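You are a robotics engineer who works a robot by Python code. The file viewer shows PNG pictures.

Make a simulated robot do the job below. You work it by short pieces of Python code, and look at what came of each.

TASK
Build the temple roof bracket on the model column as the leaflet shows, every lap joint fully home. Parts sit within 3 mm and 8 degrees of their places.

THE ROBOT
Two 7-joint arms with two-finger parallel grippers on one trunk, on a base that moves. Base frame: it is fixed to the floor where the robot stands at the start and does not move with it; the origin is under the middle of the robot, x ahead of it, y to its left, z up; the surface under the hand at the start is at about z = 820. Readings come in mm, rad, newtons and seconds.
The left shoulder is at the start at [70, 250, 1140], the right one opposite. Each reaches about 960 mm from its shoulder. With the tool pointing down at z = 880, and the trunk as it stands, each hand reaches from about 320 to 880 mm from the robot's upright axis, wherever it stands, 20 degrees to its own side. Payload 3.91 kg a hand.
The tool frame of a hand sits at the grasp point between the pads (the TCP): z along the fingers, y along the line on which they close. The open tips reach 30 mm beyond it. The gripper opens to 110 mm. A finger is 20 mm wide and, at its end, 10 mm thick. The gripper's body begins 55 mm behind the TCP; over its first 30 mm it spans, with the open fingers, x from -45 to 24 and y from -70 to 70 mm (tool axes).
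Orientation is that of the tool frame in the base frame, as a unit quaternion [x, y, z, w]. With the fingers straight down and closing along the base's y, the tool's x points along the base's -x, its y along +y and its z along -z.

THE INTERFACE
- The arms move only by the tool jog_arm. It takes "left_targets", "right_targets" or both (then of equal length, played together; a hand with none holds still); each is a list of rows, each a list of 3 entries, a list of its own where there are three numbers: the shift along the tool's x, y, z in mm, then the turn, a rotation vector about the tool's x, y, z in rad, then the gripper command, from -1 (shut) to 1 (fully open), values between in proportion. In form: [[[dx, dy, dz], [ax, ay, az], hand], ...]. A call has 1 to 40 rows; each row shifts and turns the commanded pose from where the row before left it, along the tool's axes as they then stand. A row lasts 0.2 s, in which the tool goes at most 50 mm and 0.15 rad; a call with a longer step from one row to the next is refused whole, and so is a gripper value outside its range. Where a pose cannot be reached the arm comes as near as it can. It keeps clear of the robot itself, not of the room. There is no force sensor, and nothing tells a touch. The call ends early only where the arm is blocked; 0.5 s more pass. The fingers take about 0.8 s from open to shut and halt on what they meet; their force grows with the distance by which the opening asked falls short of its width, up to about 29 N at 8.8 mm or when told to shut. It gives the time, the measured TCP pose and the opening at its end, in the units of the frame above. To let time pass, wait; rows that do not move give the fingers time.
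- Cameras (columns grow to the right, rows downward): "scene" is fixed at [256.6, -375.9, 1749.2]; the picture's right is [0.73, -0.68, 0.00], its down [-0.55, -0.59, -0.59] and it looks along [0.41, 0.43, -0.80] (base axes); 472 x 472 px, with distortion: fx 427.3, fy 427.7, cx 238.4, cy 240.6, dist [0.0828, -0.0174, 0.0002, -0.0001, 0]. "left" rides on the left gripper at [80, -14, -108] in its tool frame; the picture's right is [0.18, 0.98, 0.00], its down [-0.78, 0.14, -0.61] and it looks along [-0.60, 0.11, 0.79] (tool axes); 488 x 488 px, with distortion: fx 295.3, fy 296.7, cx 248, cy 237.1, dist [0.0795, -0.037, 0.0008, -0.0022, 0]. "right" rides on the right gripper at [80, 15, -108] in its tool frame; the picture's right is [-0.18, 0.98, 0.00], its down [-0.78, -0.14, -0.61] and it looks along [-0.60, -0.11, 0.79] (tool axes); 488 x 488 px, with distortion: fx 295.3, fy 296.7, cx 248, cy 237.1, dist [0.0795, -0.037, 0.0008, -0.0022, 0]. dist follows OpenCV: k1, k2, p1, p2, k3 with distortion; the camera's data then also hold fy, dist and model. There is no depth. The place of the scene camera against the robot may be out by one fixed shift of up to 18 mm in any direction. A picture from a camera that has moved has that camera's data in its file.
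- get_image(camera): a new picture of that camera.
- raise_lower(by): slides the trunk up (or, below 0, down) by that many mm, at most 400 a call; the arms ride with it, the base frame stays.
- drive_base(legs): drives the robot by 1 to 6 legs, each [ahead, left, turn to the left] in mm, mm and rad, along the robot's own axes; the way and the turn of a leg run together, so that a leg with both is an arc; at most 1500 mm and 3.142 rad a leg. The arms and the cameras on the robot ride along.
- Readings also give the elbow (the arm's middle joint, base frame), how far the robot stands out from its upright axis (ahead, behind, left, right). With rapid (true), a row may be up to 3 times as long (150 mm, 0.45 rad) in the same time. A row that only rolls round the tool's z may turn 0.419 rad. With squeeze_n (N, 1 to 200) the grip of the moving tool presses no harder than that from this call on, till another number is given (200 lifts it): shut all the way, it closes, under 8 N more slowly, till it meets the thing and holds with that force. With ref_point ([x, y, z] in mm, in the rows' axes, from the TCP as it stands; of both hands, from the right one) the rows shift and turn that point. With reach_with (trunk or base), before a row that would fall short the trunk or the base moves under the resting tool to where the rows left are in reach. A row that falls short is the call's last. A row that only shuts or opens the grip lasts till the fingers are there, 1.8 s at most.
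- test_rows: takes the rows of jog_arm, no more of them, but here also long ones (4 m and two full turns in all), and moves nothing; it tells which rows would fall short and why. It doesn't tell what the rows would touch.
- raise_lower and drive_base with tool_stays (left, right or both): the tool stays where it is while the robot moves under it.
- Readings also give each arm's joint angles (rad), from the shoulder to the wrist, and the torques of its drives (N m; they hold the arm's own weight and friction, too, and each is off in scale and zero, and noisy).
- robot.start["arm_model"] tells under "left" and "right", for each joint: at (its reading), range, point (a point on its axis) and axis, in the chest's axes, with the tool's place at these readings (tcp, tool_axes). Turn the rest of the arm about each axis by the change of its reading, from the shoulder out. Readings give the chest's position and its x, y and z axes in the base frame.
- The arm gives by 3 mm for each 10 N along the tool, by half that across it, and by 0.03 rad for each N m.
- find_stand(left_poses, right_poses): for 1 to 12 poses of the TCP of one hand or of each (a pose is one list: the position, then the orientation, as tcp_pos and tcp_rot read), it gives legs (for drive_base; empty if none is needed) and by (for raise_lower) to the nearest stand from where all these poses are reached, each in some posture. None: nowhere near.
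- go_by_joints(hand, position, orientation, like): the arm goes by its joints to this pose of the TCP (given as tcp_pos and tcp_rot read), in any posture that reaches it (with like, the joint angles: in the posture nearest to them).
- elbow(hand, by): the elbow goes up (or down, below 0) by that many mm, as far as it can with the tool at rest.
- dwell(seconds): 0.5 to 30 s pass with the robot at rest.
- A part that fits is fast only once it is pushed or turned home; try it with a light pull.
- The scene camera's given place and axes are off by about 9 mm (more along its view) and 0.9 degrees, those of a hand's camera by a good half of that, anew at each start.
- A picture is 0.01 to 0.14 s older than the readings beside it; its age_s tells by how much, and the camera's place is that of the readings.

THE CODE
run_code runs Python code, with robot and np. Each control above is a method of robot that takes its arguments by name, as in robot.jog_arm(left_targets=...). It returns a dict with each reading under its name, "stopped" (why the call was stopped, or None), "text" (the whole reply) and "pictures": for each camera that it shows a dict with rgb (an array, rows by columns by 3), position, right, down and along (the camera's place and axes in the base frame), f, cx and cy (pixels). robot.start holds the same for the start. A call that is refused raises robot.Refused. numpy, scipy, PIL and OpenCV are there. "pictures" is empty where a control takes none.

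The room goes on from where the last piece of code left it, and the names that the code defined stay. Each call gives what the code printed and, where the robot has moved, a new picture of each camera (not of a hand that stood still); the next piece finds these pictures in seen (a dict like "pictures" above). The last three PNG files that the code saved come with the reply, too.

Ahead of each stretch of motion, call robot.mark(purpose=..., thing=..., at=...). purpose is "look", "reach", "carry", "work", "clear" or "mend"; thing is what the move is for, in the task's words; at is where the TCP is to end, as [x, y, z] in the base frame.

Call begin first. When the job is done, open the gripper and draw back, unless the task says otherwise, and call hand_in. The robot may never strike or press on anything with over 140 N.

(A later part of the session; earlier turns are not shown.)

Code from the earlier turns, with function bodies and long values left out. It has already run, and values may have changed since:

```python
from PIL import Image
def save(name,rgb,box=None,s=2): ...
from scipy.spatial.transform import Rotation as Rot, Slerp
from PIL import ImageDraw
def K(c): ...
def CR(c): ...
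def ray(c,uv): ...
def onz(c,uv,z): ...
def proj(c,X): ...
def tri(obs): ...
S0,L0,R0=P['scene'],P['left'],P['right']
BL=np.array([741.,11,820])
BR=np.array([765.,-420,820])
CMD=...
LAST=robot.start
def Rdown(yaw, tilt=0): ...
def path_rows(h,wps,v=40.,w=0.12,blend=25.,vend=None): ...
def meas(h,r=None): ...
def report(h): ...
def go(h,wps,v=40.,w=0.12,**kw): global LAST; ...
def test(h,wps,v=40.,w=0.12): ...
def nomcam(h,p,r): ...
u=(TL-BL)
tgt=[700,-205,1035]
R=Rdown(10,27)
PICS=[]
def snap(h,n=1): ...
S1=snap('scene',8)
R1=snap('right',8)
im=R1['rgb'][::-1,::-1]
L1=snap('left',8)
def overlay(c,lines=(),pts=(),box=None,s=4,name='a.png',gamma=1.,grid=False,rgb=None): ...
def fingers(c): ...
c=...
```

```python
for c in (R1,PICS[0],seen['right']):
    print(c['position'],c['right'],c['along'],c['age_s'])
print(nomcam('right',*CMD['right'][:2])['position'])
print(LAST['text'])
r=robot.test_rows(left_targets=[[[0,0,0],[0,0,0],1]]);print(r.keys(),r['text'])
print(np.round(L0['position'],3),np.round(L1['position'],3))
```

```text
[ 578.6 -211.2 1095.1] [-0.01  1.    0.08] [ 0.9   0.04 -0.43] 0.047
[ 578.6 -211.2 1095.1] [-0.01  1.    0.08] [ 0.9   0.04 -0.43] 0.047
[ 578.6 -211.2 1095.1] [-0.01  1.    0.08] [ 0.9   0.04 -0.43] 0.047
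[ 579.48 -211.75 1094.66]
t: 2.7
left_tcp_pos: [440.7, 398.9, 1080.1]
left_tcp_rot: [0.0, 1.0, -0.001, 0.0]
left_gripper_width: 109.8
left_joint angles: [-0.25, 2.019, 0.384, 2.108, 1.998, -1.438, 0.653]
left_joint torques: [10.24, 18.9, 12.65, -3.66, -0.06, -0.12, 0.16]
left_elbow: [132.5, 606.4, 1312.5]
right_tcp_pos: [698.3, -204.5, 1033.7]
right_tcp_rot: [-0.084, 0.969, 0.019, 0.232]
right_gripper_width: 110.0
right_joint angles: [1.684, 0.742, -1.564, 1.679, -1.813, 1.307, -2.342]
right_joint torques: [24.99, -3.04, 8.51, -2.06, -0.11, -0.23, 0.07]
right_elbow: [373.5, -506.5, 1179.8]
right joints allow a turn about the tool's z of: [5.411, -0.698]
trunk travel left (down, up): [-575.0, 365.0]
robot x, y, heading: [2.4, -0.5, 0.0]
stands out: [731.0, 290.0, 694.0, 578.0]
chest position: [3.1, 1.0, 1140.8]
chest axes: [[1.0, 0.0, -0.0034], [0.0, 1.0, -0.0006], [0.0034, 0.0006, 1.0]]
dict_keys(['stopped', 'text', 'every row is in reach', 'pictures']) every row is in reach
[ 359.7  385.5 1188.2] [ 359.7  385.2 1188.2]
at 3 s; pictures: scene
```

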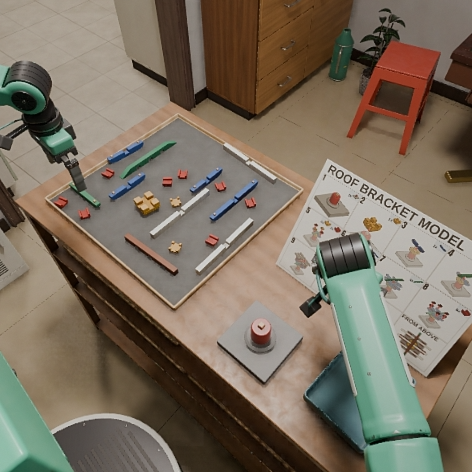

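```python
def sp(x,y): return (40+(x+.5)/5-.5,105+(y+.5)/5-.5)
beams={'blueA':[(343,268),(508,182)],'blueB':[(353,447),(517,343)],'blueC':[(760,417),(903,317)],'blueL':[(857,560),(1082,377)],
'beak':[(450,302),(640,186)],'green':[(155,393),(292,493)],'brown':[(432,650),(680,825)],'whiteA':[(560,642),(836,422)],'whiteB':[(788,822),(1056,573)],'whiteC':[(924,195),(1176,370)]}
for k,v in beams.items():
    X=onz(S1,[sp(*q) for q in v],842);d=X[1]-X[0]
    print(k,X.mean(0),round(np.linalg.norm(d)),round(np.degrees(np.arctan2(d[1],d[0])),1))
sm={'r1':(105,483),'r2':(222,538),'r3':(340,338),'r4':(637,378),'r5':(714,343),'r6':(902,403),'r7':(1052,485),'r8':(860,672),'y1':(677,483),'y2':(676,708),'big':(534,480)}
for k,v in sm.items(): print(k,onz(S1,sp(*v),850 if k=='big' else 835))
print('table edge',onz(S1,[(17,200),(120,313),(270,471)],820))
print('table edge R',onz(R0,[(0,113),(150,57),(296,0)],820))
print('base',onz(S1,[(52,436),(95,413),(150,428),(183,470)],300))
def pose(p,R): return list(map(float,p))+list(map(float,R.as_quat()))
poses=[pose([945,320,860],Rdown(-85)),pose([945,320,930],Rdown(-85)),pose([440,565,850],Rdown(0)),pose([564,-118,930],Rdown(-85)),pose([564,-118,1060],Rdown(5)),pose([830,230,850],Rdown(0))]
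print(robot.find_stand(left_poses=poses)['text'])
```

```text
blueA [698.29 608.38 842.  ] 119 -1.6
blueB [619.65 484.48 842.  ] 117 2.5
blueC [802.66 345.36 842.  ] 115 2.3
blueL [809.73 231.12 842.  ] 189 4.5
beak [742.8  545.03 842.  ] 148 2.1
green [509.73 534.54 842.  ] 119 -82.7
brown [524.38 242.5  842.  ] 178 -81.2
whiteA [668.91 299.53 842.  ] 213 5.7
whiteB [683.83 130.46 842.  ] 212 6.4
whiteC [945.15 312.1  842.  ] 215 -88.4
r1 [447.76 558.34 835.  ]
r2 [473.48 479.38 835.  ]
r3 [606.89 567.91 835.  ]
r4 [715.86 422.25 835.  ]
r5 [767.32 414.01 835.  ]
r6 [816.87 300.42 835.  ]
r7 [836.61 194.22 835.  ]
r8 [669.66 168.93 835.  ]
y1 [681.79 341.14 835.  ]
y2 [583.69 217.24 835.  ]
big [617.96 385.38 850.  ]
table edge [[ 364.77  659.35  820.  ]
 [ 373.17  161.07  820.  ]
 [ 397.1  -314.07  820.  ]]
table edge R [[ 471.92 -388.73  820.  ]
 [ 445.43 -184.75  820.  ]
 [ 424.96  -18.71  820.  ]]
base [[  56.73  251.64  300.  ]
 [ 185.67  218.64  300.  ]
 [ 285.5    60.92  300.  ]
 [ 289.31 -100.48  300.  ]]
legs: [[75.0, 150.0, 0.0], [0.0, 0.0, -1.047]]
by: 0.0
at 3 s; pictures: scene
```

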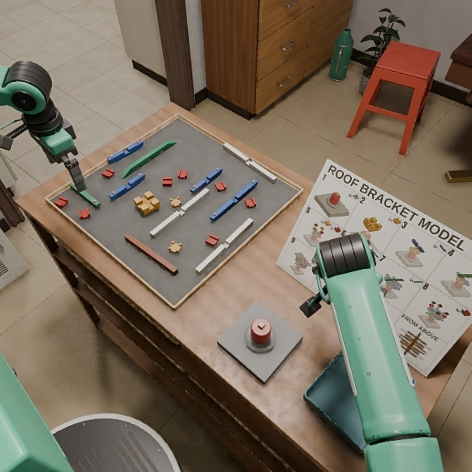

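```python
from scipy.optimize import least_squares
AM=robot.start['arm_model']
def fk(h,q):
    m=AM[h];R=np.eye(3);t=np.zeros(3);pts=[]
    for i in range(7):
        a=np.array(m['axis'][i]);a=a/np.linalg.norm(a);p=np.array(m['point'][i])
        pts.append(R@p+t)
        Ri=Rot.from_rotvec(a*(q[i]-m['at'][i])).as_matrix()
        t=t+R@(p-Ri@p);R=R@Ri
    return R@np.array(m['tcp'])+t,R@np.array(m['tool_axes']).T,np.array(pts)
def ik(h,p,R,q0,base=(0,0,0),dz=0,wq=0.5):
    B=Rot.from_euler('z',base[2]);pc=B.inv().apply(np.array(p,float)-np.array([base[0]+3,base[1]+1,1139.3+dz]));Rc=B.inv()*R
    lo,hi=np.array(AM[h]['range']).T
    def f(q):
        a,b,_=fk(h,q);return np.r_[a-pc,200*(Rot.from_matrix(b)*Rc.inv()).as_rotvec(),wq*(q-q0)]
    s=least_squares(f,np.clip(q0,lo+.03,hi-.03),bounds=(lo+.02,hi-.02))
    return s.x,np.linalg.norm(s.fun[:6])
qL=np.array(LAST['left_joint angles']);qR=np.array(LAST['right_joint angles'])
print(fk('left',qL)[0]+LAST['chest position'],fk('right',qR)[0]+LAST['chest position'])
for base in [(0,0,0),(60,0,0),(90,0,0),(0,0,-.4),(40,60,-.4),(75,0,-.3)]:
    print(base)
    for nm,p,y in [('far',[945,315,852],-88),('far+',[945,315,852],92),('r1',[445,560,850],0),('col',[564,-118,930],-85),('col0',[564,-118,1060],5),('r7',[836,194,850],0)]:
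        q,e=ik('left',p,Rdown(y),qL,base);print('  ',nm,q,round(e,1))
test('left',[([945,315,852],Rdown(-88))])
```

```text
[ 436.13  398.53 1082.62] [ 694.83 -204.54 1038.03]
(0, 0, 0)
   far [-1.13  2.55  0.59  1.26  2.17 -0.57 -1.2 ] 207.5
   far+ [-1.13  2.55  0.59  1.26  2.17 -0.57  1.94] 207.5
   r1 [-0.48  1.72  0.09  1.85  1.6  -1.16  0.31] 0.0
   col [-1.13  2.55  1.08  2.05  1.76 -0.69 -0.14] 201.3
   col0 [-1.13  2.55  1.32  1.98  1.88 -0.91  1.41] 176.7
   r7 [-1.13  2.55  0.7   1.48  2.02 -0.63  0.62] 166.5
(60, 0, 0)
   far [-1.13  2.55  0.58  1.3   2.17 -0.63 -1.17] 162.9
   far+ [-1.13  2.55  0.58  1.3   2.17 -0.63  1.97] 163.0
   r1 [-0.69  1.31  0.58  1.99  1.34 -1.53  0.27] 0.0
   col [-1.13  2.55  1.1   2.14  1.74 -0.71 -0.04] 189.1
   col0 [-1.13  2.55  1.36  2.07  1.88 -0.94  1.51] 164.5
   r7 [-1.13  2.55  0.7   1.54  1.99 -0.68  0.68] 128.7
(90, 0, 0)
   far [-1.13  2.55  0.58  1.32  2.16 -0.66 -1.16] 141.4
   far+ [-1.13  2.55  0.58  1.32  2.16 -0.66  1.98] 141.4
   r1 [-0.78  1.21  0.7   2.05  1.3  -1.59  0.24] 0.0
   col [-1.13  2.55  1.11  2.18  1.73 -0.72  0.01] 184.7
   col0 [-1.13  2.55  1.38  2.11  1.89 -0.95  1.56] 160.1
   r7 [-1.13  2.55  0.71  1.58  1.97 -0.71  0.71] 110.8
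(0, 0, -0.4)
   far [-1.13  2.51 -0.    0.98  2.83 -0.76 -1.54] 78.4
   far+ [-1.13  2.51 -0.    0.98  2.83 -0.76  1.6 ] 78.4
   r1 [ 0.25  2.19 -1.31  1.95  2.12 -0.54 -0.05] 0.0
   col [-1.13  2.55  0.98  1.9   1.82 -1.02  0.06] 41.9
   col0 [-1.13  2.55  1.29  1.8   1.92 -1.41  1.62] 18.4
   r7 [-1.13  2.55  0.22  1.17  2.55 -0.85  0.34] 15.0
(40, 60, -0.4)
   far [-1.13  2.55  0.08  1.05  2.75 -0.8  -1.42] 51.6
   far+ [-1.13  2.55  0.08  1.05  2.75 -0.8   1.73] 51.6
   r1 [ 0.15  2.26 -1.29  2.17  1.94 -0.39  0.2 ] 0.0
   col [-1.13  2.55  1.03  1.99  1.79 -0.92  0.17] 84.4
   col0 [-1.13  2.55  1.32  1.89  1.91 -1.26  1.72] 61.2
   r7 [-1.13  2.55  0.36  1.29  2.36 -0.86  0.57] 6.6
(75, 0, -0.3)
   far [-1.13  2.55  0.14  1.07  2.67 -0.8  -1.44] 48.6
   far+ [-1.13  2.55  0.14  1.07  2.67 -0.8   1.71] 48.7
   r1 [ 0.2   2.23 -1.29  2.09  2.   -0.46  0.01] 0.0
   col [-1.13  2.55  1.05  2.09  1.76 -0.94  0.18] 78.0
   col0 [-1.13  2.55  1.36  2.    1.91 -1.28  1.73] 54.7
   r7 [-1.13  2.55  0.4   1.34  2.3  -0.87  0.55] 1.7
16 left hand would fall short: row 9, 10, 11, 12, 13, 14, 15, 16 (row 9: joint 1, 2 at its end (1 is at the shoulder); short by 3.0 mm and 0.0 rad; no clear posture reaches the last pose from here; it does with the base 200.0 mm ahead and 0.0 to the left; with reach_with the robot looks for a place from which the rows are in reach)
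at 3 s; pictures: scene
```

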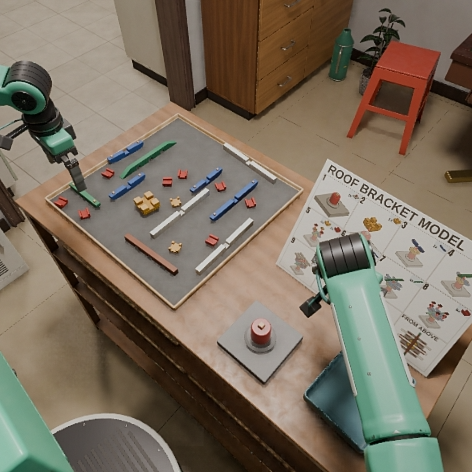

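```python
rng=np.random.default_rng(0)
lo,hi=np.array(AM['left']['range']).T
def gik(h,p,R,base=(0,0,0),dz=0,n=8):
    res=[]
    for i in range(n):
        q0=rng.uniform(lo,hi)*.7+.3*(lo+hi)/2
        q,e=ik(h,p,R,q0,base,dz,wq=0.05);res.append((round(e,1),q))
    res.sort(key=lambda x:x[0]);return res
for h in('left','right'):
    print(h,'zero-ish',[fk(h,np.array(q))[2][[1,3,5]].round().tolist() for q in([0,0,0,0,0,0,0],[1.57,0,0,0,0,0,0],[1.57,.5,-1.5,1.5,0,0,0],[1.57,.5,1.5,1.5,0,0,0])])
for base in [(0,0,0),(90,0,0)]:
  for nm,p,y in [('far',[945,315,852],-88),('col',[564,-118,930],-85)]:
    for e,q in gik('left',p,Rdown(y),base)[:5]: print(base,nm,e,q,fk('left',q)[2][3].round())
```

```text
left zero-ish [[[66.0, 249.0, 1.0], [88.0, 249.0, -399.0], [69.0, 250.0, -769.0]], [[66.0, 249.0, 1.0], [466.0, 249.0, 22.0], [836.0, 249.0, 2.0]], [[66.0, 249.0, 1.0], [427.0, 423.0, 3.0], [643.0, 123.0, 29.0]], [[66.0, 249.0, 1.0], [408.0, 458.0, 3.0], [272.0, 802.0, 29.0]]]
right zero-ish [[[66.0, -251.0, 0.0], [87.0, -251.0, -400.0], [69.0, -250.0, -770.0]], [[66.0, -251.0, 0.0], [466.0, -251.0, 21.0], [836.0, -251.0, 2.0]], [[66.0, -251.0, 0.0], [427.0, -425.0, 2.0], [643.0, -126.0, 29.0]], [[66.0, -251.0, 0.0], [408.0, -460.0, 2.0], [272.0, -804.0, 28.0]]]
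(0, 0, 0) far 82.9 [ 1.46  0.03  2.02  0.1  -1.98 -1.15 -1.66] [462. 278. -50.]
(0, 0, 0) far 82.9 [ 1.39  0.06  0.18  0.1  -0.17 -1.22 -1.62] [462. 278. -50.]
(0, 0, 0) far 83.0 [ 1.47  0.11 -2.19  0.1  -0.97  1.14  1.58] [462. 278. -50.]
(0, 0, 0) far 83.0 [ 1.42  0.12 -1.18  0.1  -1.97  1.19  1.59] [462. 278. -50.]
(0, 0, 0) far 83.0 [ 1.42  0.12 -1.2   0.1  -1.95  1.19  1.59] [462. 278. -50.]
(0, 0, 0) col 0.0 [ 1.13 -0.08 -1.04  1.39  0.99 -1.99 -0.26] [ 430.  198. -159.]
(0, 0, 0) col 0.0 [ 1.15 -0.07 -1.06  1.39  1.02 -1.97 -0.24] [ 433.  202. -153.]
(0, 0, 0) col 0.0 [ 2.05 -0.17 -2.28  1.39 -0.83  0.99  2.81] [418. 164. 172.]
(0, 0, 0) col 0.0 [ 1.3  -0.01 -1.28  1.39  1.25 -1.8  -0.16] [454. 227. -98.]
(0, 0, 0) col 42.1 [ 1.67  0.04 -1.75  1.52 -1.57  1.38 -2.98] [465. 244.  38.]
(90, 0, 0) far 17.0 [ 1.42  0.13 -1.19  0.1   1.19 -1.41 -1.57] [462. 282. -49.]
(90, 0, 0) far 17.0 [ 1.41  0.12 -0.82  0.1   0.83 -1.42 -1.58] [462. 282. -49.]
(90, 0, 0) far 17.0 [ 1.45  0.13 -1.76  0.1   1.76 -1.38 -1.56] [462. 282. -49.]
(90, 0, 0) far 17.0 [ 1.42  0.13 -1.12  0.1   1.13 -1.41 -1.57] [462. 282. -49.]
(90, 0, 0) far 17.1 [ 1.44  0.13 -1.6   0.1  -1.54  1.38  1.58] [462. 282. -49.]
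(90, 0, 0) col 0.0 [ 2.2  -0.21 -2.28  1.67 -0.8   0.83  2.98] [388. 152. 219.]
(90, 0, 0) col 28.5 [ 1.06 -0.03 -1.09  1.66 -2.09  1.99  2.98] [ 419.  219. -186.]
(90, 0, 0) col 28.5 [ 1.06 -0.03 -1.09  1.66 -2.09  1.99  2.98] [ 419.  219. -186.]
(90, 0, 0) col 28.5 [ 1.06 -0.03 -1.09  1.66 -2.09  1.99  2.98] [ 419.  219. -186.]
(90, 0, 0) col 185.6 [-1.13  2.55  1.12  2.22 -1.52  0.71 -2.98] [378. 458. 139.]
at 3 s; pictures: none, as the robot has not moved
```

```python
tg=[('big',[612,383,860],5),('col',[564,-118,930],-85),('col0',[564,-118,1080],5),('colN',[510,-200,1080],-85),('far',[945,315,852],-88),('farH',[945,315,960],-88),('r7',[836,194,850],0),('blueA',[698,608,850],0),('r1',[445,560,850],0),('green',[505,535,850],-83),('brown',[520,242,850],-83)]
for base in [(40,150,-1.047),(40,100,-.9),(40,50,-.8),(30,100,-1.047),(40,100,-1.2),(40,150,-1.3)]:
    print(base)
    for nm,p,y in tg:
        q0=qL.copy();q0[6]+=np.radians(y)-base[2]
        q,e=ik('left',p,Rdown(y),q0,base);print('  ',nm,q,round(e,1),'margin',round(min((q-lo).min(),(hi-q).min()),2))
```

```text
(40, 150, -1.047)
   big [-0.38  2.4  -1.42  2.24  1.16  0.3   1.68] 0.0 margin 0.16
   col [-0.8   2.3   0.5   2.06  1.86 -0.98  0.42] 0.0 margin 0.26
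   col0 [-0.52  2.3   0.56  2.    2.12 -1.27  1.86] 0.0 margin 0.27
   colN [-0.66  2.53  0.69  1.87  2.22 -1.19  0.37] 0.0 margin 0.04
   far [-0.75  1.31  0.8   1.15  1.38 -1.52 -1.09] 0.0 margin 0.4
   farH [-0.64  1.32  1.01  1.19  1.24 -1.81 -1.1 ] 0.0 margin 0.19
   r7 [-0.77  1.24  0.77  1.64  1.34 -1.56  0.89] 0.0 margin 0.39
   blueA [-0.66  2.03 -1.69  1.58  1.1   0.88  1.65] 0.0 margin 0.49
   r1 [ 0.33  2.35 -2.38  2.19  1.12  0.3   0.97] 0.0 margin 0.19
   green [-0.08  2.21 -2.07  2.17  1.31  0.48 -0.44] 0.0 margin 0.34
   brown [-0.04  2.27 -1.13  2.49  1.28 -0.32  0.22] 25.5 margin 0.02
(40, 100, -0.9)
   big [-0.51  2.45 -1.26  2.19  1.09  0.34  1.74] 0.0 margin 0.11
   col [-0.84  2.41  0.56  2.06  1.88 -0.95  0.37] 0.0 margin 0.16
   col0 [-0.56  2.39  0.62  2.    2.17 -1.22  1.79] 0.0 margin 0.17
   colN [-0.77  2.55  0.87  1.89  2.16 -1.25  0.38] 0.0 margin 0.02
   far [-0.11  1.49 -0.05  1.07  1.58 -1.39 -1.14] 0.0 margin 0.61
   farH [-0.38  1.51  0.5   1.11  1.46 -1.66 -1.13] 0.0 margin 0.35
   r7 [-0.59  1.43  0.45  1.6   1.45 -1.44  0.86] 0.0 margin 0.56
   blueA [-0.71  2.09 -1.51  1.5   0.96  0.84  1.74] 0.0 margin 0.44
   r1 [-0.14  2.18 -2.06  2.14  1.33  0.55  0.87] 0.0 margin 0.37
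   green [-0.26  2.23 -1.83  2.12  1.23  0.49 -0.34] 0.0 margin 0.34
   brown [ 0.    2.23 -1.05  2.49  1.28 -0.44  0.13] 15.7 margin 0.02
(40, 50, -0.8)
   big [ 0.32  2.28 -1.4   2.12  1.96 -0.49  0.57] 0.0 margin 0.29
   col [-0.84  2.43  0.57  2.1   1.87 -0.93  0.33] 0.0 margin 0.13
   col0 [-0.55  2.41  0.64  2.04  2.18 -1.2   1.73] 0.0 margin 0.15
   colN [-0.78  2.55  0.93  1.95  2.14 -1.26  0.37] 0.0 margin 0.02
   far [ 0.39  1.32 -0.25  0.98  1.29 -1.56 -1.24] 0.0 margin 0.44
   farH [ 0.58  1.37 -0.24  1.02  1.24 -1.78 -1.24] 0.0 margin 0.23
   r7 [-0.05  1.46 -0.1   1.55  1.47 -1.43  0.79] 0.0 margin 0.58
   blueA [ 0.77  2.12 -1.78  1.39  2.3  -0.85 -0.26] 0.0 margin 0.45
   r1 [-0.29  2.17 -1.9   2.05  1.25  0.59  0.97] 0.0 margin 0.4
   green [-0.38  2.23 -1.7   2.03  1.15  0.53 -0.26] 0.0 margin 0.34
   brown [ 0.05  2.23 -1.06  2.49  1.24 -0.47  0.06] 4.1 margin 0.02
(30, 100, -1.047)
   big [-0.4   2.35 -1.52  2.14  1.11  0.41  1.67] 0.0 margin 0.22
   col [-0.7   2.16  0.42  2.15  1.78 -1.04  0.41] 0.0 margin 0.36
   col0 [-0.39  2.17  0.48  2.09  2.07 -1.33  1.85] 0.0 margin 0.4
   colN [-0.57  2.42  0.64  1.99  2.18 -1.21  0.37] 0.0 margin 0.15
   far [-0.8   1.29  0.87  1.05  1.38 -1.52 -1.21] 0.0 margin 0.35
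   farH [-0.7   1.31  1.11  1.09  1.2  -1.81 -1.23] 0.0 margin 0.19
   r7 [-0.84  1.17  0.89  1.61  1.31 -1.59  0.77] 0.0 margin 0.31
   blueA [-0.84  1.91 -1.68  1.4   1.2   1.04  1.64] 0.0 margin 0.31
   r1 [ 0.29  2.25 -2.45  2.05  1.06  0.46  1.06] 0.0 margin 0.12
   green [-0.54  2.03 -1.93  2.03  1.44  0.85 -0.44] 0.0 margin 0.48
   brown [ 0.13  2.31 -1.4   2.49  1.15 -0.29  0.16] 11.7 margin 0.02
(40, 100, -1.2)
   big [-0.25  2.25 -1.85  2.12  1.19  0.5   1.52] 0.0 margin 0.32
   col [-0.38  1.83  0.18  2.27  1.63 -1.26  0.48] 0.0 margin 0.25
   col0 [-0.08  1.88  0.3   2.2   1.95 -1.56  1.98] 0.0 margin 0.31
   colN [-0.41  2.21  0.51  2.12  2.09 -1.3   0.49] 0.0 margin 0.35
   far [-1.12  1.09  1.22  1.09  1.36 -1.53 -1.25] 0.0 margin 0.03
   farH [-1.1   1.12  1.51  1.13  1.22 -1.81 -1.27] 0.0 margin 0.05
   r7 [-1.08  0.96  1.17  1.66  1.3  -1.61  0.72] 0.0 margin 0.07
   blueA [-1.13  1.68 -1.67  1.33  1.44  1.26  1.57] 0.0 margin 0.02
   r1 [-1.13  1.6  -1.73  1.95  1.67  1.3   0.84] 0.0 margin 0.02
   green [ 0.6   2.46 -2.55  1.95  0.34  0.34  0.3 ] 0.0 margin 0.02
   brown [-0.53  2.34 -1.46  2.49  1.86  0.47 -0.51] 12.8 margin 0.02
(40, 150, -1.3)
   big [-0.16  2.26 -1.94  2.17  1.23  0.47  1.51] 0.0 margin 0.31
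   col [-0.29  1.77  0.11  2.22  1.62 -1.32  0.5 ] 0.0 margin 0.29
   col0 [-0.05  1.83  0.28  2.16  1.91 -1.62  2.02] 0.0 margin 0.36
   colN [-0.4   2.17  0.48  2.06  2.07 -1.33  0.51] 0.0 margin 0.4
   far [-1.13  1.01  1.29  1.13  1.32 -1.56 -1.2 ] 0.0 margin 0.02
   farH [-1.13  1.04  1.57  1.17  1.21 -1.83 -1.22] 0.0 margin 0.02
   r7 [-1.13  0.9   1.22  1.67  1.31 -1.6   0.78] 0.0 margin 0.02
   blueA [-1.13  1.64 -1.7   1.41  1.49  1.27  1.54] 0.0 margin 0.02
   r1 [-1.13  1.55 -1.74  2.02  1.7   1.33  0.81] 0.0 margin 0.02
   green [ 0.63  2.55 -2.55  2.03 -0.01  0.27  0.68] 13.6 margin 0.02
   brown [-0.56  2.33 -1.45  2.49  1.82  0.5  -0.37] 20.7 margin 0.02
at 3 s; pictures: none, as the robot has not moved
```

```python
for base in [(60,0,-.45),(50,0,-.55),(50,50,-.55),(40,0,-.65)]:
    print(base)
    for nm,p,y in tg:
        q0=np.array([1.6,.7,-1.55,1.7,1.5,-1.45,.3]);q0[6]+=np.radians(y)-base[2]
        q,e=ik('left',p,Rdown(y),q0,base);print('  ',nm,q,round(e,1),'margin',round(min((q-lo).min(),(hi-q).min()),2))
```

```text
(60, 0, -0.45)
   big [ 1.44  1.85 -1.73  2.05  1.47 -1.31  0.75] 0.0 margin 0.46
   col [ 1.55  0.63 -1.61  1.97  1.54 -1.53  0.32] 0.0 margin 0.47
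   col0 [ 1.84  0.61 -1.55  1.92  1.84 -1.66  1.86] 0.0 margin 0.35
   colN [ 1.85  0.38 -1.55  1.83  1.86 -1.62  0.43] 0.0 margin 0.39
   far [ 1.4   0.97 -1.56  0.76  1.6  -1.41 -1.3 ] 0.0 margin 0.59
   farH [ 1.58  1.   -1.56  0.81  1.56 -1.59 -1.28] 0.0 margin 0.42
   r7 [ 1.43  1.11 -1.64  1.41  1.54 -1.38  0.75] 0.0 margin 0.63
   blueA [ 1.49  1.79 -1.79  1.33  1.66 -1.29 -0.02] 0.0 margin 0.72
   r1 [ 1.4   2.4  -1.84  2.05  1.51 -1.18  0.1 ] 0.0 margin 0.16
   green [ 1.42  2.25 -1.81  2.01  1.5  -1.22 -1.23] 0.0 margin 0.32
   brown [ 1.39  1.69 -1.78  2.42  1.29 -1.31 -0.23] 0.0 margin 0.09
(50, 0, -0.55)
   big [ 1.44  1.99 -1.75  2.05  1.48 -1.29  0.71] 0.0 margin 0.46
   col [ 1.55  0.77 -1.61  2.03  1.54 -1.53  0.33] 0.0 margin 0.48
   col0 [ 1.84  0.75 -1.54  1.97  1.84 -1.69  1.88] 0.0 margin 0.32
   colN [ 1.85  0.51 -1.55  1.89  1.85 -1.64  0.46] 0.0 margin 0.37
   far [ 1.38  1.12 -1.57  0.8   1.63 -1.4  -1.31] 0.0 margin 0.61
   farH [ 1.58  1.15 -1.56  0.85  1.56 -1.59 -1.29] 0.0 margin 0.42
   r7 [ 1.43  1.25 -1.65  1.44  1.56 -1.36  0.74] 0.0 margin 0.65
   blueA [ 1.53  1.91 -1.83  1.31  1.66 -1.29 -0.06] 0.0 margin 0.66
   r1 [ 1.4   2.52 -1.86  2.02  1.53 -1.17  0.04] 0.0 margin 0.05
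   green [ 1.42  2.37 -1.83  1.98  1.52 -1.2  -1.29] 0.0 margin 0.2
   brown [ 1.39  1.85 -1.8   2.44  1.29 -1.28 -0.28] 0.0 margin 0.08
(50, 50, -0.55)
   big [ 1.44  1.91 -1.74  2.12  1.45 -1.3   0.85] 0.0 margin 0.4
   col [ 1.55  0.64 -1.61  1.92  1.55 -1.53  0.35] 0.0 margin 0.48
   col0 [ 1.82  0.62 -1.55  1.86  1.82 -1.68  1.89] 0.0 margin 0.33
   colN [ 1.83  0.39 -1.55  1.76  1.83 -1.64  0.44] 0.0 margin 0.36
   far [ 1.39  1.07 -1.57  0.86  1.61 -1.4  -1.21] 0.0 margin 0.61
   farH [ 1.58  1.1  -1.56  0.9   1.56 -1.59 -1.19] 0.0 margin 0.42
   r7 [ 1.43  1.17 -1.64  1.44  1.54 -1.37  0.82] 0.0 margin 0.64
   blueA [ 1.5   1.91 -1.8   1.45  1.63 -1.28  0.08] 0.0 margin 0.66
   r1 [ 1.36  2.5  -1.86  2.15  1.48 -1.13  0.19] 0.0 margin 0.06
   green [ 1.39  2.34 -1.82  2.1   1.48 -1.18 -1.14] 0.0 margin 0.22
   brown [ 1.39  1.69 -1.78  2.46  1.28 -1.31 -0.1 ] 0.0 margin 0.06
(40, 0, -0.65)
   big [ 1.44  2.13 -1.76  2.04  1.49 -1.27  0.65] 0.0 margin 0.44
   col [ 1.55  0.92 -1.61  2.09  1.54 -1.53  0.34] 0.0 margin 0.42
   col0 [ 1.83  0.89 -1.53  2.03  1.83 -1.72  1.9 ] 0.0 margin 0.29
   colN [ 1.85  0.65 -1.55  1.96  1.85 -1.66  0.49] 0.0 margin 0.35
   far [ 1.37  1.25 -1.59  0.82  1.67 -1.38 -1.33] 0.0 margin 0.63
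   farH [ 1.58  1.28 -1.56  0.87  1.56 -1.59 -1.31] 0.0 margin 0.42
   r7 [ 1.43  1.4  -1.67  1.47  1.57 -1.34  0.72] 0.0 margin 0.67
   blueA [ 1.57  2.02 -1.85  1.27  1.65 -1.31 -0.11] 0.0 margin 0.55
   r1 [ 1.12  2.55 -1.92  1.97  1.73 -0.88 -0.05] 0.0 margin 0.02
   green [ 1.43  2.49 -1.85  1.95  1.54 -1.19 -1.35] 0.0 margin 0.08
   brown [ 1.38  2.02 -1.82  2.44  1.3  -1.24 -0.34] 0.0 margin 0.07
at 3 s; pictures: none, as the robot has not moved
```

```python
base=(50,-10,-.42)
for yaw in (60,70):
    Ro=Rdown(yaw,62);po=np.array([564,-118,990.])-250*np.array([np.cos(np.radians(yaw)),np.sin(np.radians(yaw)),0])
    for e,q in gik('right',po,Ro,base,n=6)[:4]: print(yaw,e,q,fk('right',q)[2][3].round())
    print('local',ik('right',po,Ro,qR,base))
# a leg is an arc: give the way along the mean heading
a=-.21;v=Rot.from_euler('z',-a).apply([48,-10,0]);print(v)
Bz=Rot.from_euler('z',-.42)
robot.mark(purpose='reach',thing='big block (one stand for tray and column)',at=list(map(float,Bz.apply(CMD['left'][0])+[50,-10,0])))
LAST=robot.drive_base(legs=[[float(v[0]),float(v[1]),-.42]])
print(LAST['text'])
```

```text
60 0.0 [ 0.68  0.94 -0.65  2.13  1.82 -1.01 -0.65] [ 233. -567. -181.]
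60 0.0 [ 2.11  0.97 -2.42  2.13 -0.07  0.4   1.49] [ 276. -575.  109.]
60 0.0 [ 0.79  1.01 -0.8   2.13  1.89 -0.91 -0.68] [ 236. -582. -149.]
60 9.1 [ 2.18  0.9  -2.55  2.13 -2.84 -0.4  -2.  ] [ 286. -558.  134.]
local (array([ 2.18,  0.9 , -2.55,  2.13, -2.84, -0.4 , -2.  ]), np.float64(9.085809566636746))
70 0.0 [ 0.92  0.91 -0.89  1.9   2.07 -1.09 -0.93] [ 280. -557. -146.]
70 0.0 [ 0.64  0.64 -0.42  1.9  -1.35  1.42  2.34] [ 275. -484. -250.]
70 0.0 [ 1.51  1.01 -1.66  1.9  -0.64  0.8   1.9 ] [ 294. -580.  -14.]
70 0.0 [ 1.03  0.95 -1.03  1.9  -0.99  1.02  2.16] [ 282. -567. -118.]
local (array([ 2.13,  0.77, -2.55,  1.9 , -2.84, -0.69, -2.03]), np.float64(9.811542103530574))
[49.03  0.23  0.  ]
t: 4.4
left_tcp_pos: [611.3, 175.6, 1079.5]
left_tcp_rot: [0.208, 0.978, -0.001, -0.001]
left_gripper_width: 109.8
left_joint angles: [-0.248, 2.019, 0.384, 2.11, 1.998, -1.438, 0.653]
left_joint torques: [10.11, 18.97, 13.07, -3.94, 0.05, -0.08, 0.17]
left_elbow: [417.6, 490.1, 1314.7]
right_tcp_pos: [600.3, -480.5, 1035.8]
right_tcp_rot: [0.121, 0.965, -0.03, 0.232]
right_gripper_width: 110.0
right_joint angles: [1.684, 0.744, -1.564, 1.681, -1.813, 1.307, -2.34]
right_joint torques: [24.01, -3.73, 8.19, -2.6, -0.26, -0.23, -0.03]
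right_elbow: [183.3, -624.9, 1177.0]
trunk travel left (down, up): [-576.0, 364.0]
robot x, y, heading: [46.3, -13.2, -0.423]
stands out: [730.0, 290.0, 695.0, 578.0]
chest position: [51.9, -10.5, 1140.5]
chest axes: [[0.9128, -0.4084, -0.0028], [0.4084, 0.9128, -0.0011], [0.0029, -0.0002, 1.0]]
at 4 s; pictures: scene, right, left
```

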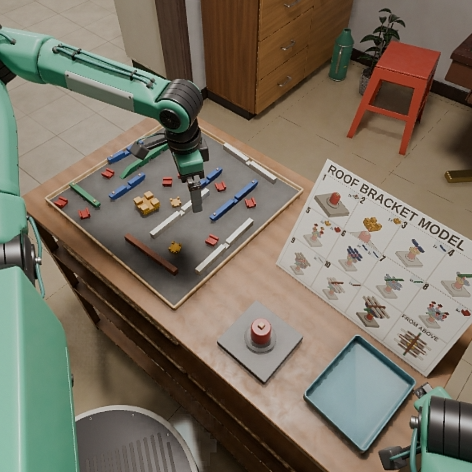

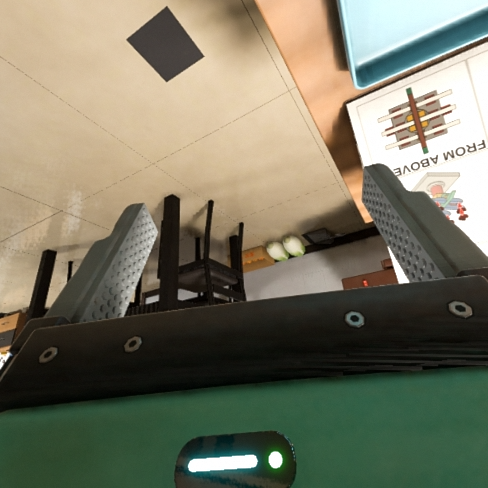

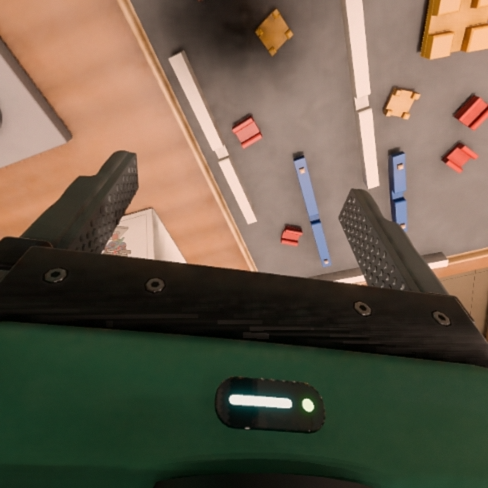

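```python
MT={'left':np.array([80,-14.5,-108.]),'right':np.array([80,14.5,-108.])}
def _mr(s):
    al=np.array([-0.6053,s*0.1099,0.7884]);rt=np.array([s*0.1786,0.9839,0]);al/=np.linalg.norm(al);rt-=al*(rt@al);rt/=np.linalg.norm(rt)
    return np.array([rt,np.cross(al,rt),al]).T
MR={'left':_mr(1),'right':_mr(-1)}
def toolof(c):
    h=c['h'];R=CR(c)@MR[h].T
    return np.array(c['position'])-R@MT[h],Rot.from_matrix(R)
L0['h']='left';R0['h']='right';S0['h']='scene'
L2=snap('left',8);R2=snap('right',4);S2=snap('scene',8)
for c in (L2,R2):
    p,r=toolof(c);print(p,p-c['tcp'],np.degrees((r*c['rot'].inv()).as_rotvec()))
    CMD[c['h']]=[p,r,1.]
qL=np.array(LAST['left_joint angles']);qR=np.array(LAST['right_joint angles'])
base=(49,-11.5,-.4207)
Bz=Rot.from_euler('z',base[2])
def fkb(h,q):
    a,b,pts=fk(h,q);o=np.array([base[0]+3,base[1]+1,1139.3])
    return Bz.apply(a)+o,Bz*Rot.from_matrix(b),Bz.apply(pts)+o
col=np.array([562,-117,945.])
for yaw in (45,55,65):
  cp=col+np.array([-365*np.cos(np.radians(yaw)),-365*np.sin(np.radians(yaw)),55])
  def f(q):
    p,r,_=fkb('right',q);c=nomcam('right',p,r);Y=(col-c['position'])@CR(c)
    return np.r_[(c['position']-cp)*.3,(295*Y[:2]/Y[2]+[248,237]-np.array([255,115]))*.5,c['right'][2]*40,(q-qR)*2]
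  s=least_squares(f,np.clip(qR,lo+.2,hi-.2),bounds=(lo+.15,hi-.15));p,r,pts=fkb('right',s.x)
  print(yaw,s.x,p,r.as_quat(),s.fun[:6],pts[[3,5]].round().tolist())
save('a.png',S2['rgb'],(280,150,472,300),7)
```

```text
[ 611.32  176.43 1079.38] [ 0.02  0.83 -0.12] [ 0.01 -0.03 -0.15]
[ 601.66 -480.65 1034.82] [ 1.36 -0.15 -0.98] [0.02 0.04 0.12]
45 [ 2.19  1.   -2.42  2.36 -2.57 -0.04 -2.21] [ 416.57 -289.54 1026.78] [-0.37  0.75  0.2   0.51] [ 5.81 -2.   -1.07 -0.19  0.02  3.79] [[53.0, -646.0, 1260.0], [301.0, -419.0, 1103.0]]
55 [ 0.45  1.03 -0.89  2.05 -0.27  0.58 -2.07] [ 417.76 -319.09  932.68] [ 0.55  0.37  0.69 -0.29] [ 0.15 -0.02  0.05  0.05 -0.04  0.12] [[-28.0, -616.0, 947.0], [314.0, -476.0, 910.0]]
65 [ 0.73  0.97 -1.1   1.83 -0.21  0.83 -2.04] [ 454.87 -341.14  932.68] [ 0.52  0.41  0.66 -0.35] [ 0.09 -0.01  0.05  0.03 -0.03  0.09] [[31.0, -627.0, 967.0], [380.0, -514.0, 910.0]]
at 4 s; pictures: a.png
```

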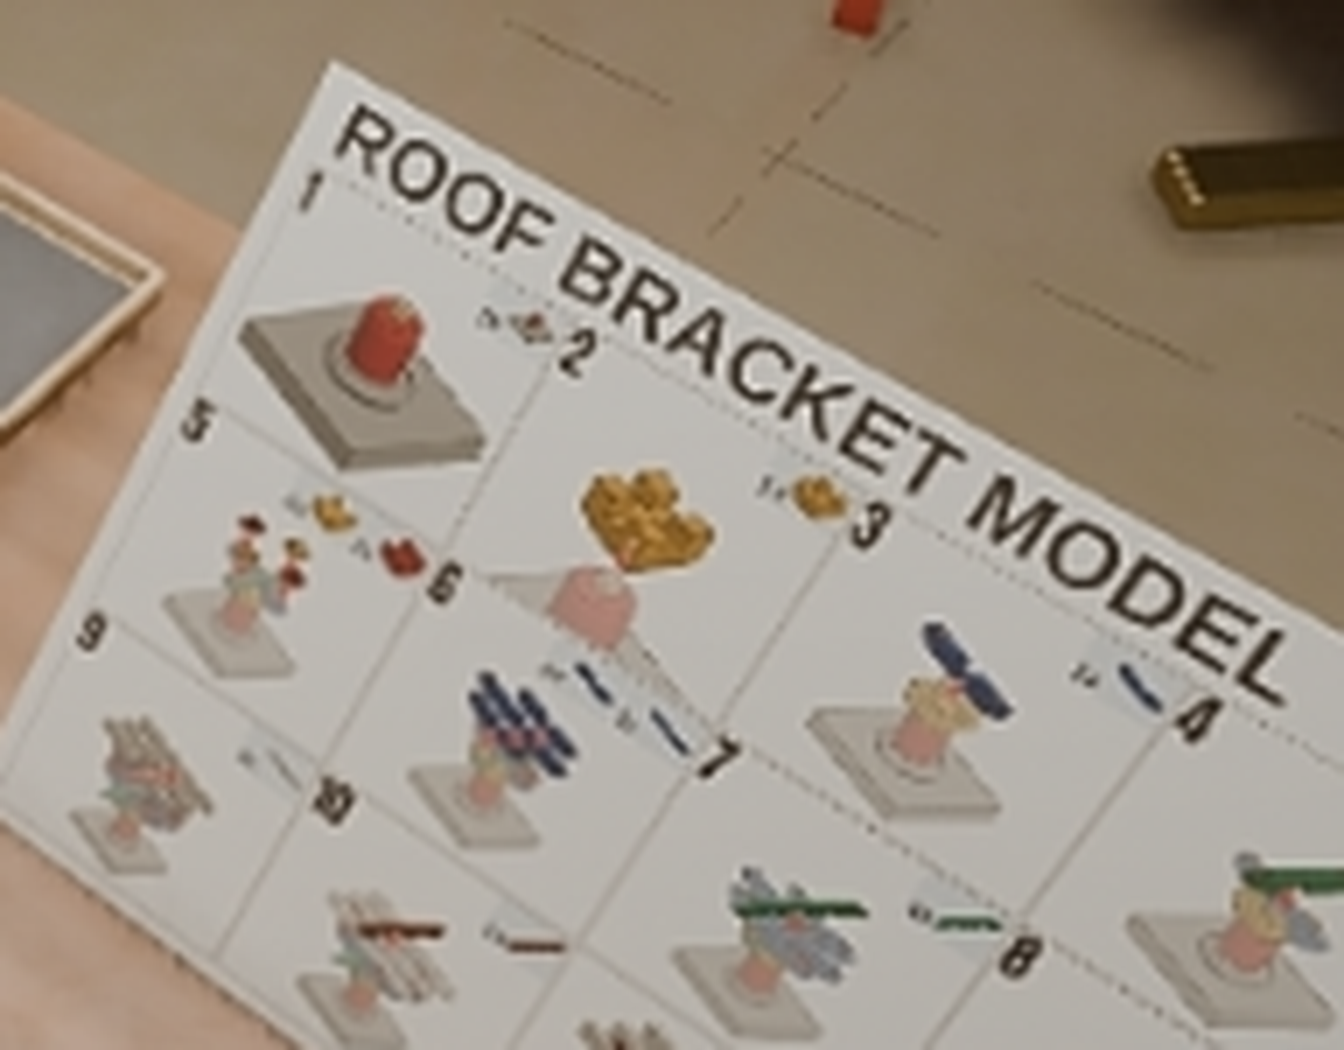

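```python
yaw=62;cp=col+np.array([-340*np.cos(np.radians(yaw)),-340*np.sin(np.radians(yaw)),62])
def f(q):
    p,r,_=fkb('right',q);c=nomcam('right',p,r);Y=(col-c['position'])@CR(c)
    return np.r_[(c['position']-cp)*.3,(295*Y[:2]/Y[2]+[248,237]-np.array([255,135]))*.5,c['right'][2]*40,(q-np.array([.9,1,-1.3,1.8,-.3,.8,-2.04]))*1]
s=least_squares(f,np.array([0.73,0.97,-1.1,1.83,-0.21,0.83,-2.04]),bounds=(lo+.15,hi-.15));qO=s.x;pO,rO,pts=fkb('right',qO);print(qO,pO,rO.as_quat(),pts[[3,5]])
for t in np.linspace(0,1,7):
    p,r,pts=fkb('right',qR+(qO-qR)*t)
    print(p.round(),'cam',(p+r.apply(MT['right'])).round(),'tips z',[round((p+r.apply([0,sg*65,30]))[2]) for sg in(-1,1)],'wrist',pts[5].round(),'elbow',pts[3].round())
# big block from L1/L2
print(onz(L1,[(197,201.5),(235,207),(228,238.5),(192,232)],850))
pH=np.array([607,383,950.]);RH=Rdown(5)
qH,e=ik('left',pH,RH,np.array([1.6,1.8,-1.55,2.0,1.5,-1.45,.75]),base);print(qH,e)
for t in np.linspace(0,1,7):
    p,r,pts=fkb('left',qL+(qH-qL)*t)
    print(p.round(),r.apply([0,0,1]),'wrist',pts[5].round(),'elbow',pts[3].round())
```

```text
[ 0.76  0.97 -1.17  1.92 -0.11  0.69 -2.13] [ 455.53 -311.36  942.96] [ 0.52  0.39  0.68 -0.34] [[  36.57 -628.37  969.3 ]
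 [ 371.5  -479.4   914.64]]
[ 599. -481. 1036.] cam [ 485. -437. 1096.] tips z [1010, 1010] wrist [ 514. -460. 1205.] elbow [ 184. -626. 1175.]
[ 565. -420.  974.] cam [ 461. -406. 1060.] tips z [925, 969] wrist [ 504. -468. 1148.] elbow [ 173. -633. 1129.]
[ 529. -365.  943.] cam [ 438. -382. 1042.] tips z [879, 958] wrist [ 487. -474. 1093.] elbow [ 154. -637. 1087.]
[ 497. -324.  934.] cam [ 421. -371. 1035.] tips z [869, 965] wrist [ 465. -478. 1042.] elbow [ 131. -638. 1049.]
[ 475. -302.  939.] cam [ 410. -375. 1033.] tips z [884, 976] wrist [ 438. -480.  994.] elbow [ 102. -636. 1016.]
[ 462. -299.  945.] cam [ 405. -391. 1025.] tips z [911, 976] wrist [ 406. -481.  952.] elbow [  71. -633.  989.]
[ 456. -311.  943.] cam [ 402. -418. 1007.] tips z [936, 959] wrist [ 371. -479.  915.] elbow [  37. -628.  969.]
[[573.02 355.27 850.  ]
 [572.32 405.96 850.  ]
 [627.24 404.09 850.  ]
 [624.76 351.97 850.  ]]
[ 1.56  1.84 -1.57  2.04  1.57 -1.57  0.71] 0.00017281269799069855
[ 609.  175. 1082.] [ 0.01 -0.   -1.  ] wrist [ 608.  176. 1272.] elbow [ 416.  490. 1311.]
[ 619.  242. 1083.] [ 0.05  0.04 -1.  ] wrist [ 609.  235. 1273.] elbow [ 373.  518. 1305.]
[ 620.  301. 1073.] [ 0.07  0.05 -1.  ] wrist [ 606.  291. 1262.] elbow [ 336.  543. 1285.]
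[ 614.  346. 1051.] [ 0.07  0.05 -1.  ] wrist [ 602.  337. 1241.] elbow [ 308.  562. 1253.]
[ 608.  375. 1020.] [ 0.05  0.03 -1.  ] wrist [ 599.  369. 1210.] elbow [ 292.  575. 1216.]
[606. 386. 985.] [ 0.02  0.01 -1.  ] wrist [ 601.  384. 1174.] elbow [ 287.  582. 1177.]
[607. 383. 950.] [ 0.  0. -1.] wrist [ 607.  383. 1140.] elbow [ 294.  582. 1141.]
at 4 s; pictures: none, as the robot has not moved
```

```python
def sync(h):
    c=snap(h,6);p,r=toolof(c);return c,p,r
robot.mark(purpose='reach',thing='big block',at=[603,380,950])
pH=np.array([603,380,950.]);RH=Rdown(0)
LAST=robot.go_by_joints(hand='left',position=pH.tolist(),orientation=RH.as_quat().tolist(),like=qH.tolist())
CMD['left']=[pH,RH,1.];report('left');print(LAST['left_joint angles'])
L3,p,r=sync('left');print(p,np.degrees((r*RH.inv()).as_rotvec()))
pm,rm,_=fkb('right',(qR+qO)/2)
test('right',[([500,-350,990],rm),(pO,rO)])
save('a.png',L3['rgb'],(0,0,488,300),3)
```

```text
left t 9.4 pos [604.  380.5 950. ] err [1.  0.5 0. ] roterr(deg) [0.   0.23 0.23] w 109.8 stopped None
[1.447, 1.85, -1.47, 2.061, 1.593, -1.539, 0.637]
[601.75 379.81 950.22] [-0.02  0.2   0.32]
23 every row is in reach
at 9 s; pictures: scene, left, a.png
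```

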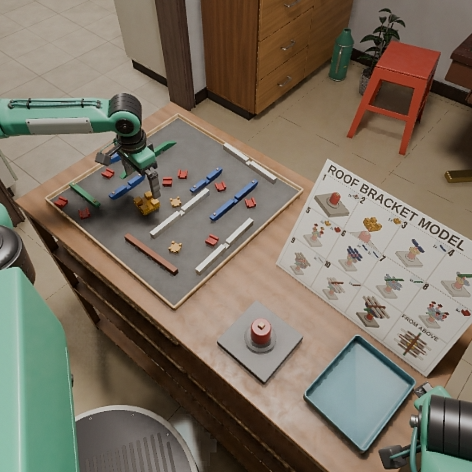

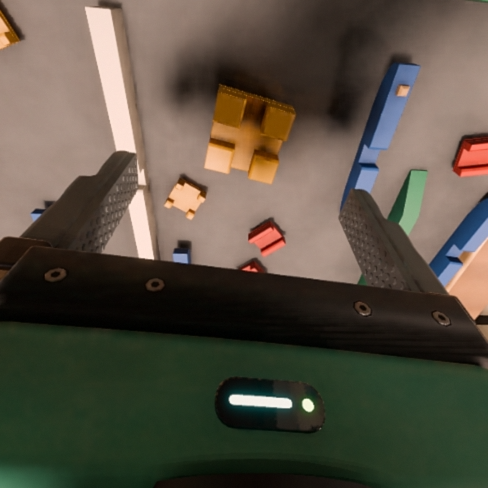

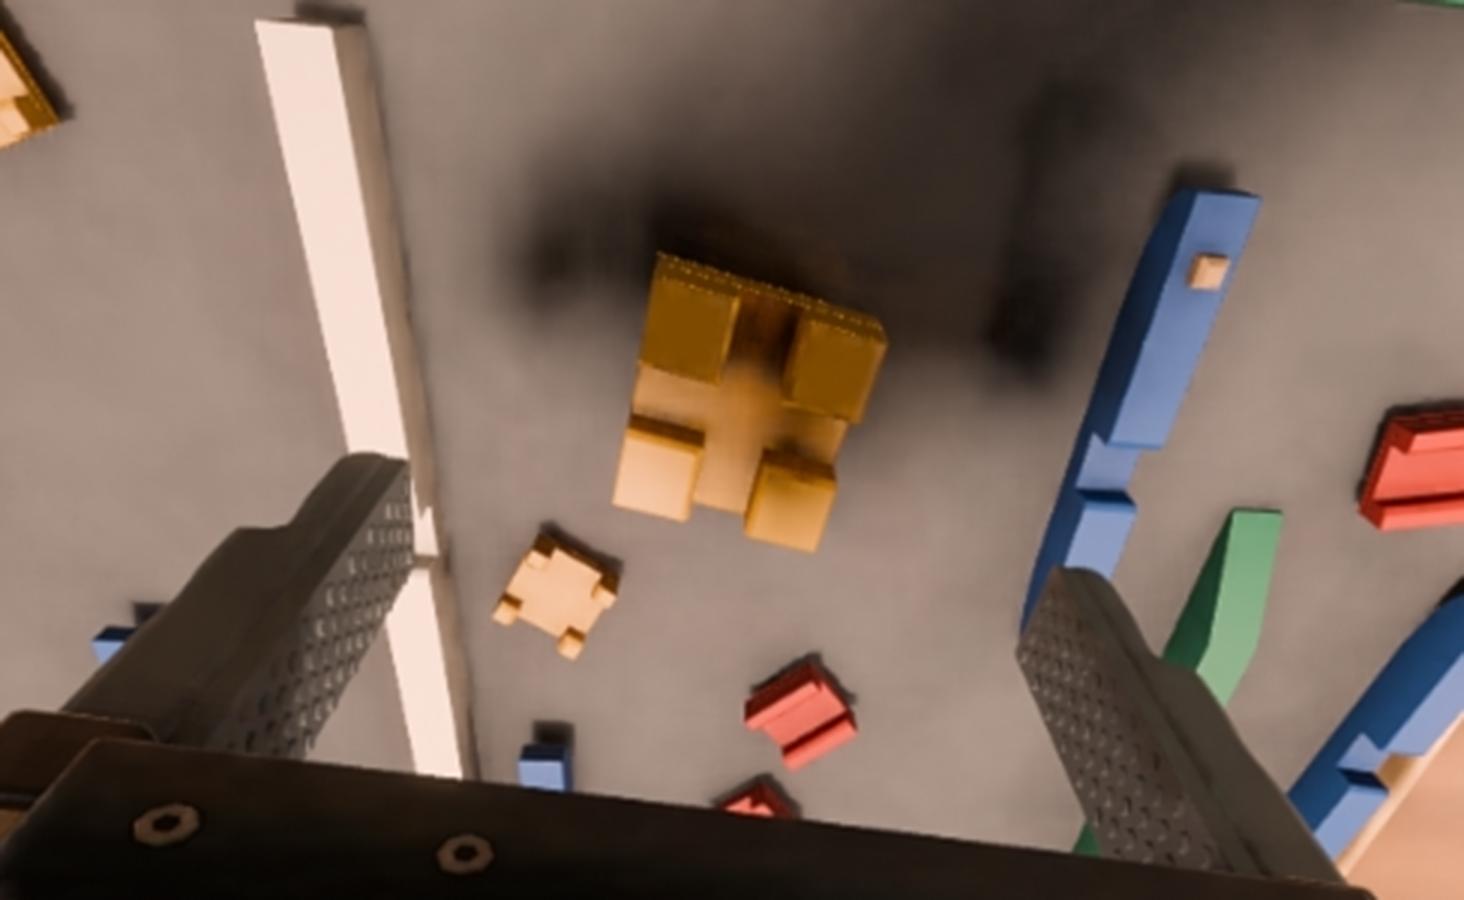

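```python
robot.mark(purpose='look',thing='model column (side view for the joints)',at=pO.tolist())
go('right',[([500,-350,990],rm),(pO,rO)],w=0.14)
print(LAST['right_joint angles'],LAST['right_elbow'])
R3,p,r=sync('right');print(p)
L3b,p,r=sync('left');print(p)
save('a.png',R3['rgb'],(100,40,420,300),4)
```

```text
right t 13.7 pos [ 456.  -311.1  942.9] err [ 0.47  0.26 -0.06] roterr(deg) [ 0.21 -0.16  0.09] w 110.0 stopped None
[0.723, 0.963, -1.124, 1.92, -0.145, 0.7, -2.112] [33.6, -625.3, 965.1]
[ 457.29 -311.12  944.88]
[601.88 379.58 950.44]
at 14 s; pictures: scene, right, a.png
```

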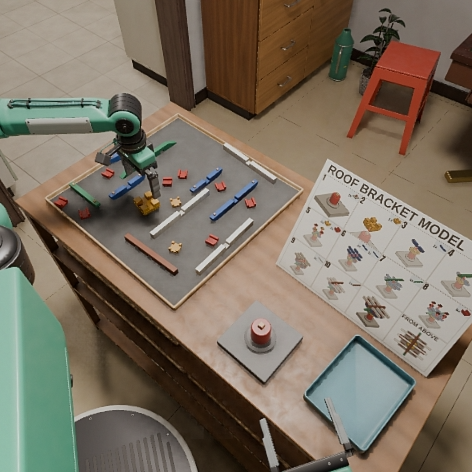

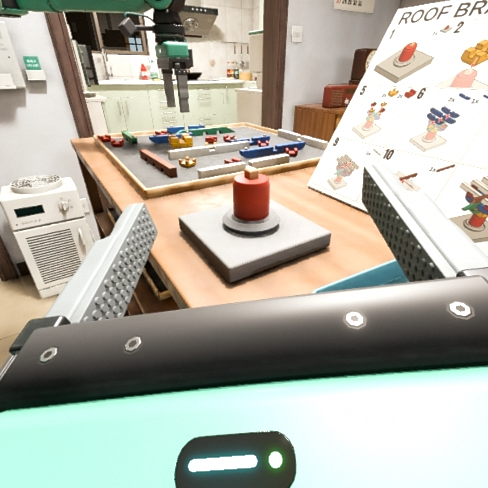

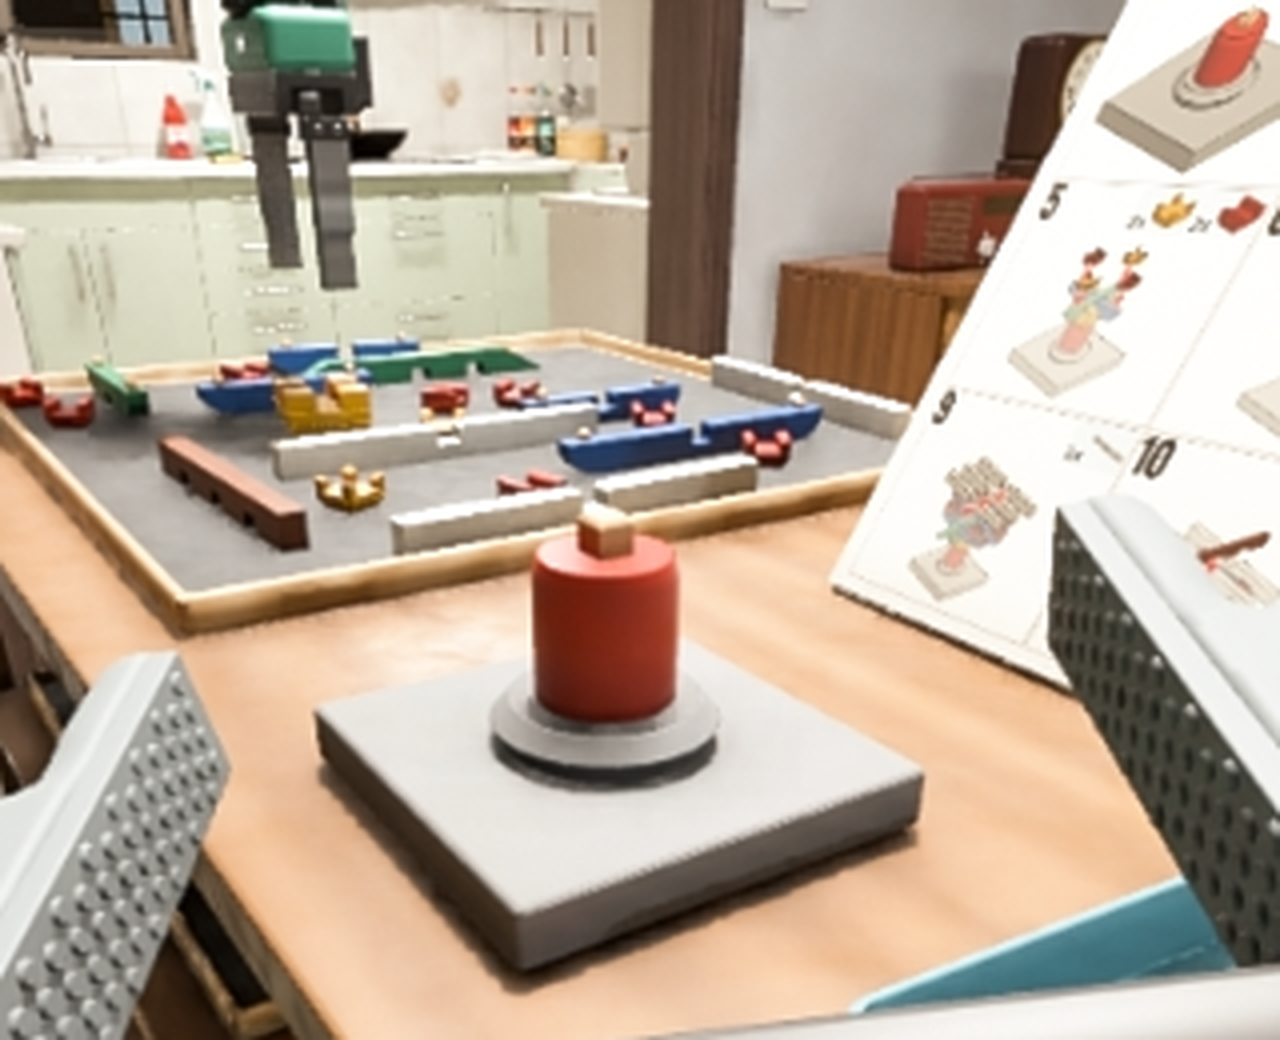

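```python
overlay(L3b,box=(150,70,310,265),s=7,name='a.png',gamma=.7,grid=10)
overlay(L3b,box=(330,40,488,290),s=5.5,name='b.png',gamma=.7,grid=10)
overlay(L2,box=(150,0,488,290),s=4.4,name='c.png',gamma=.9,grid=10)
```

```text
at 14 s; pictures: a.png, b.png, c.png
```

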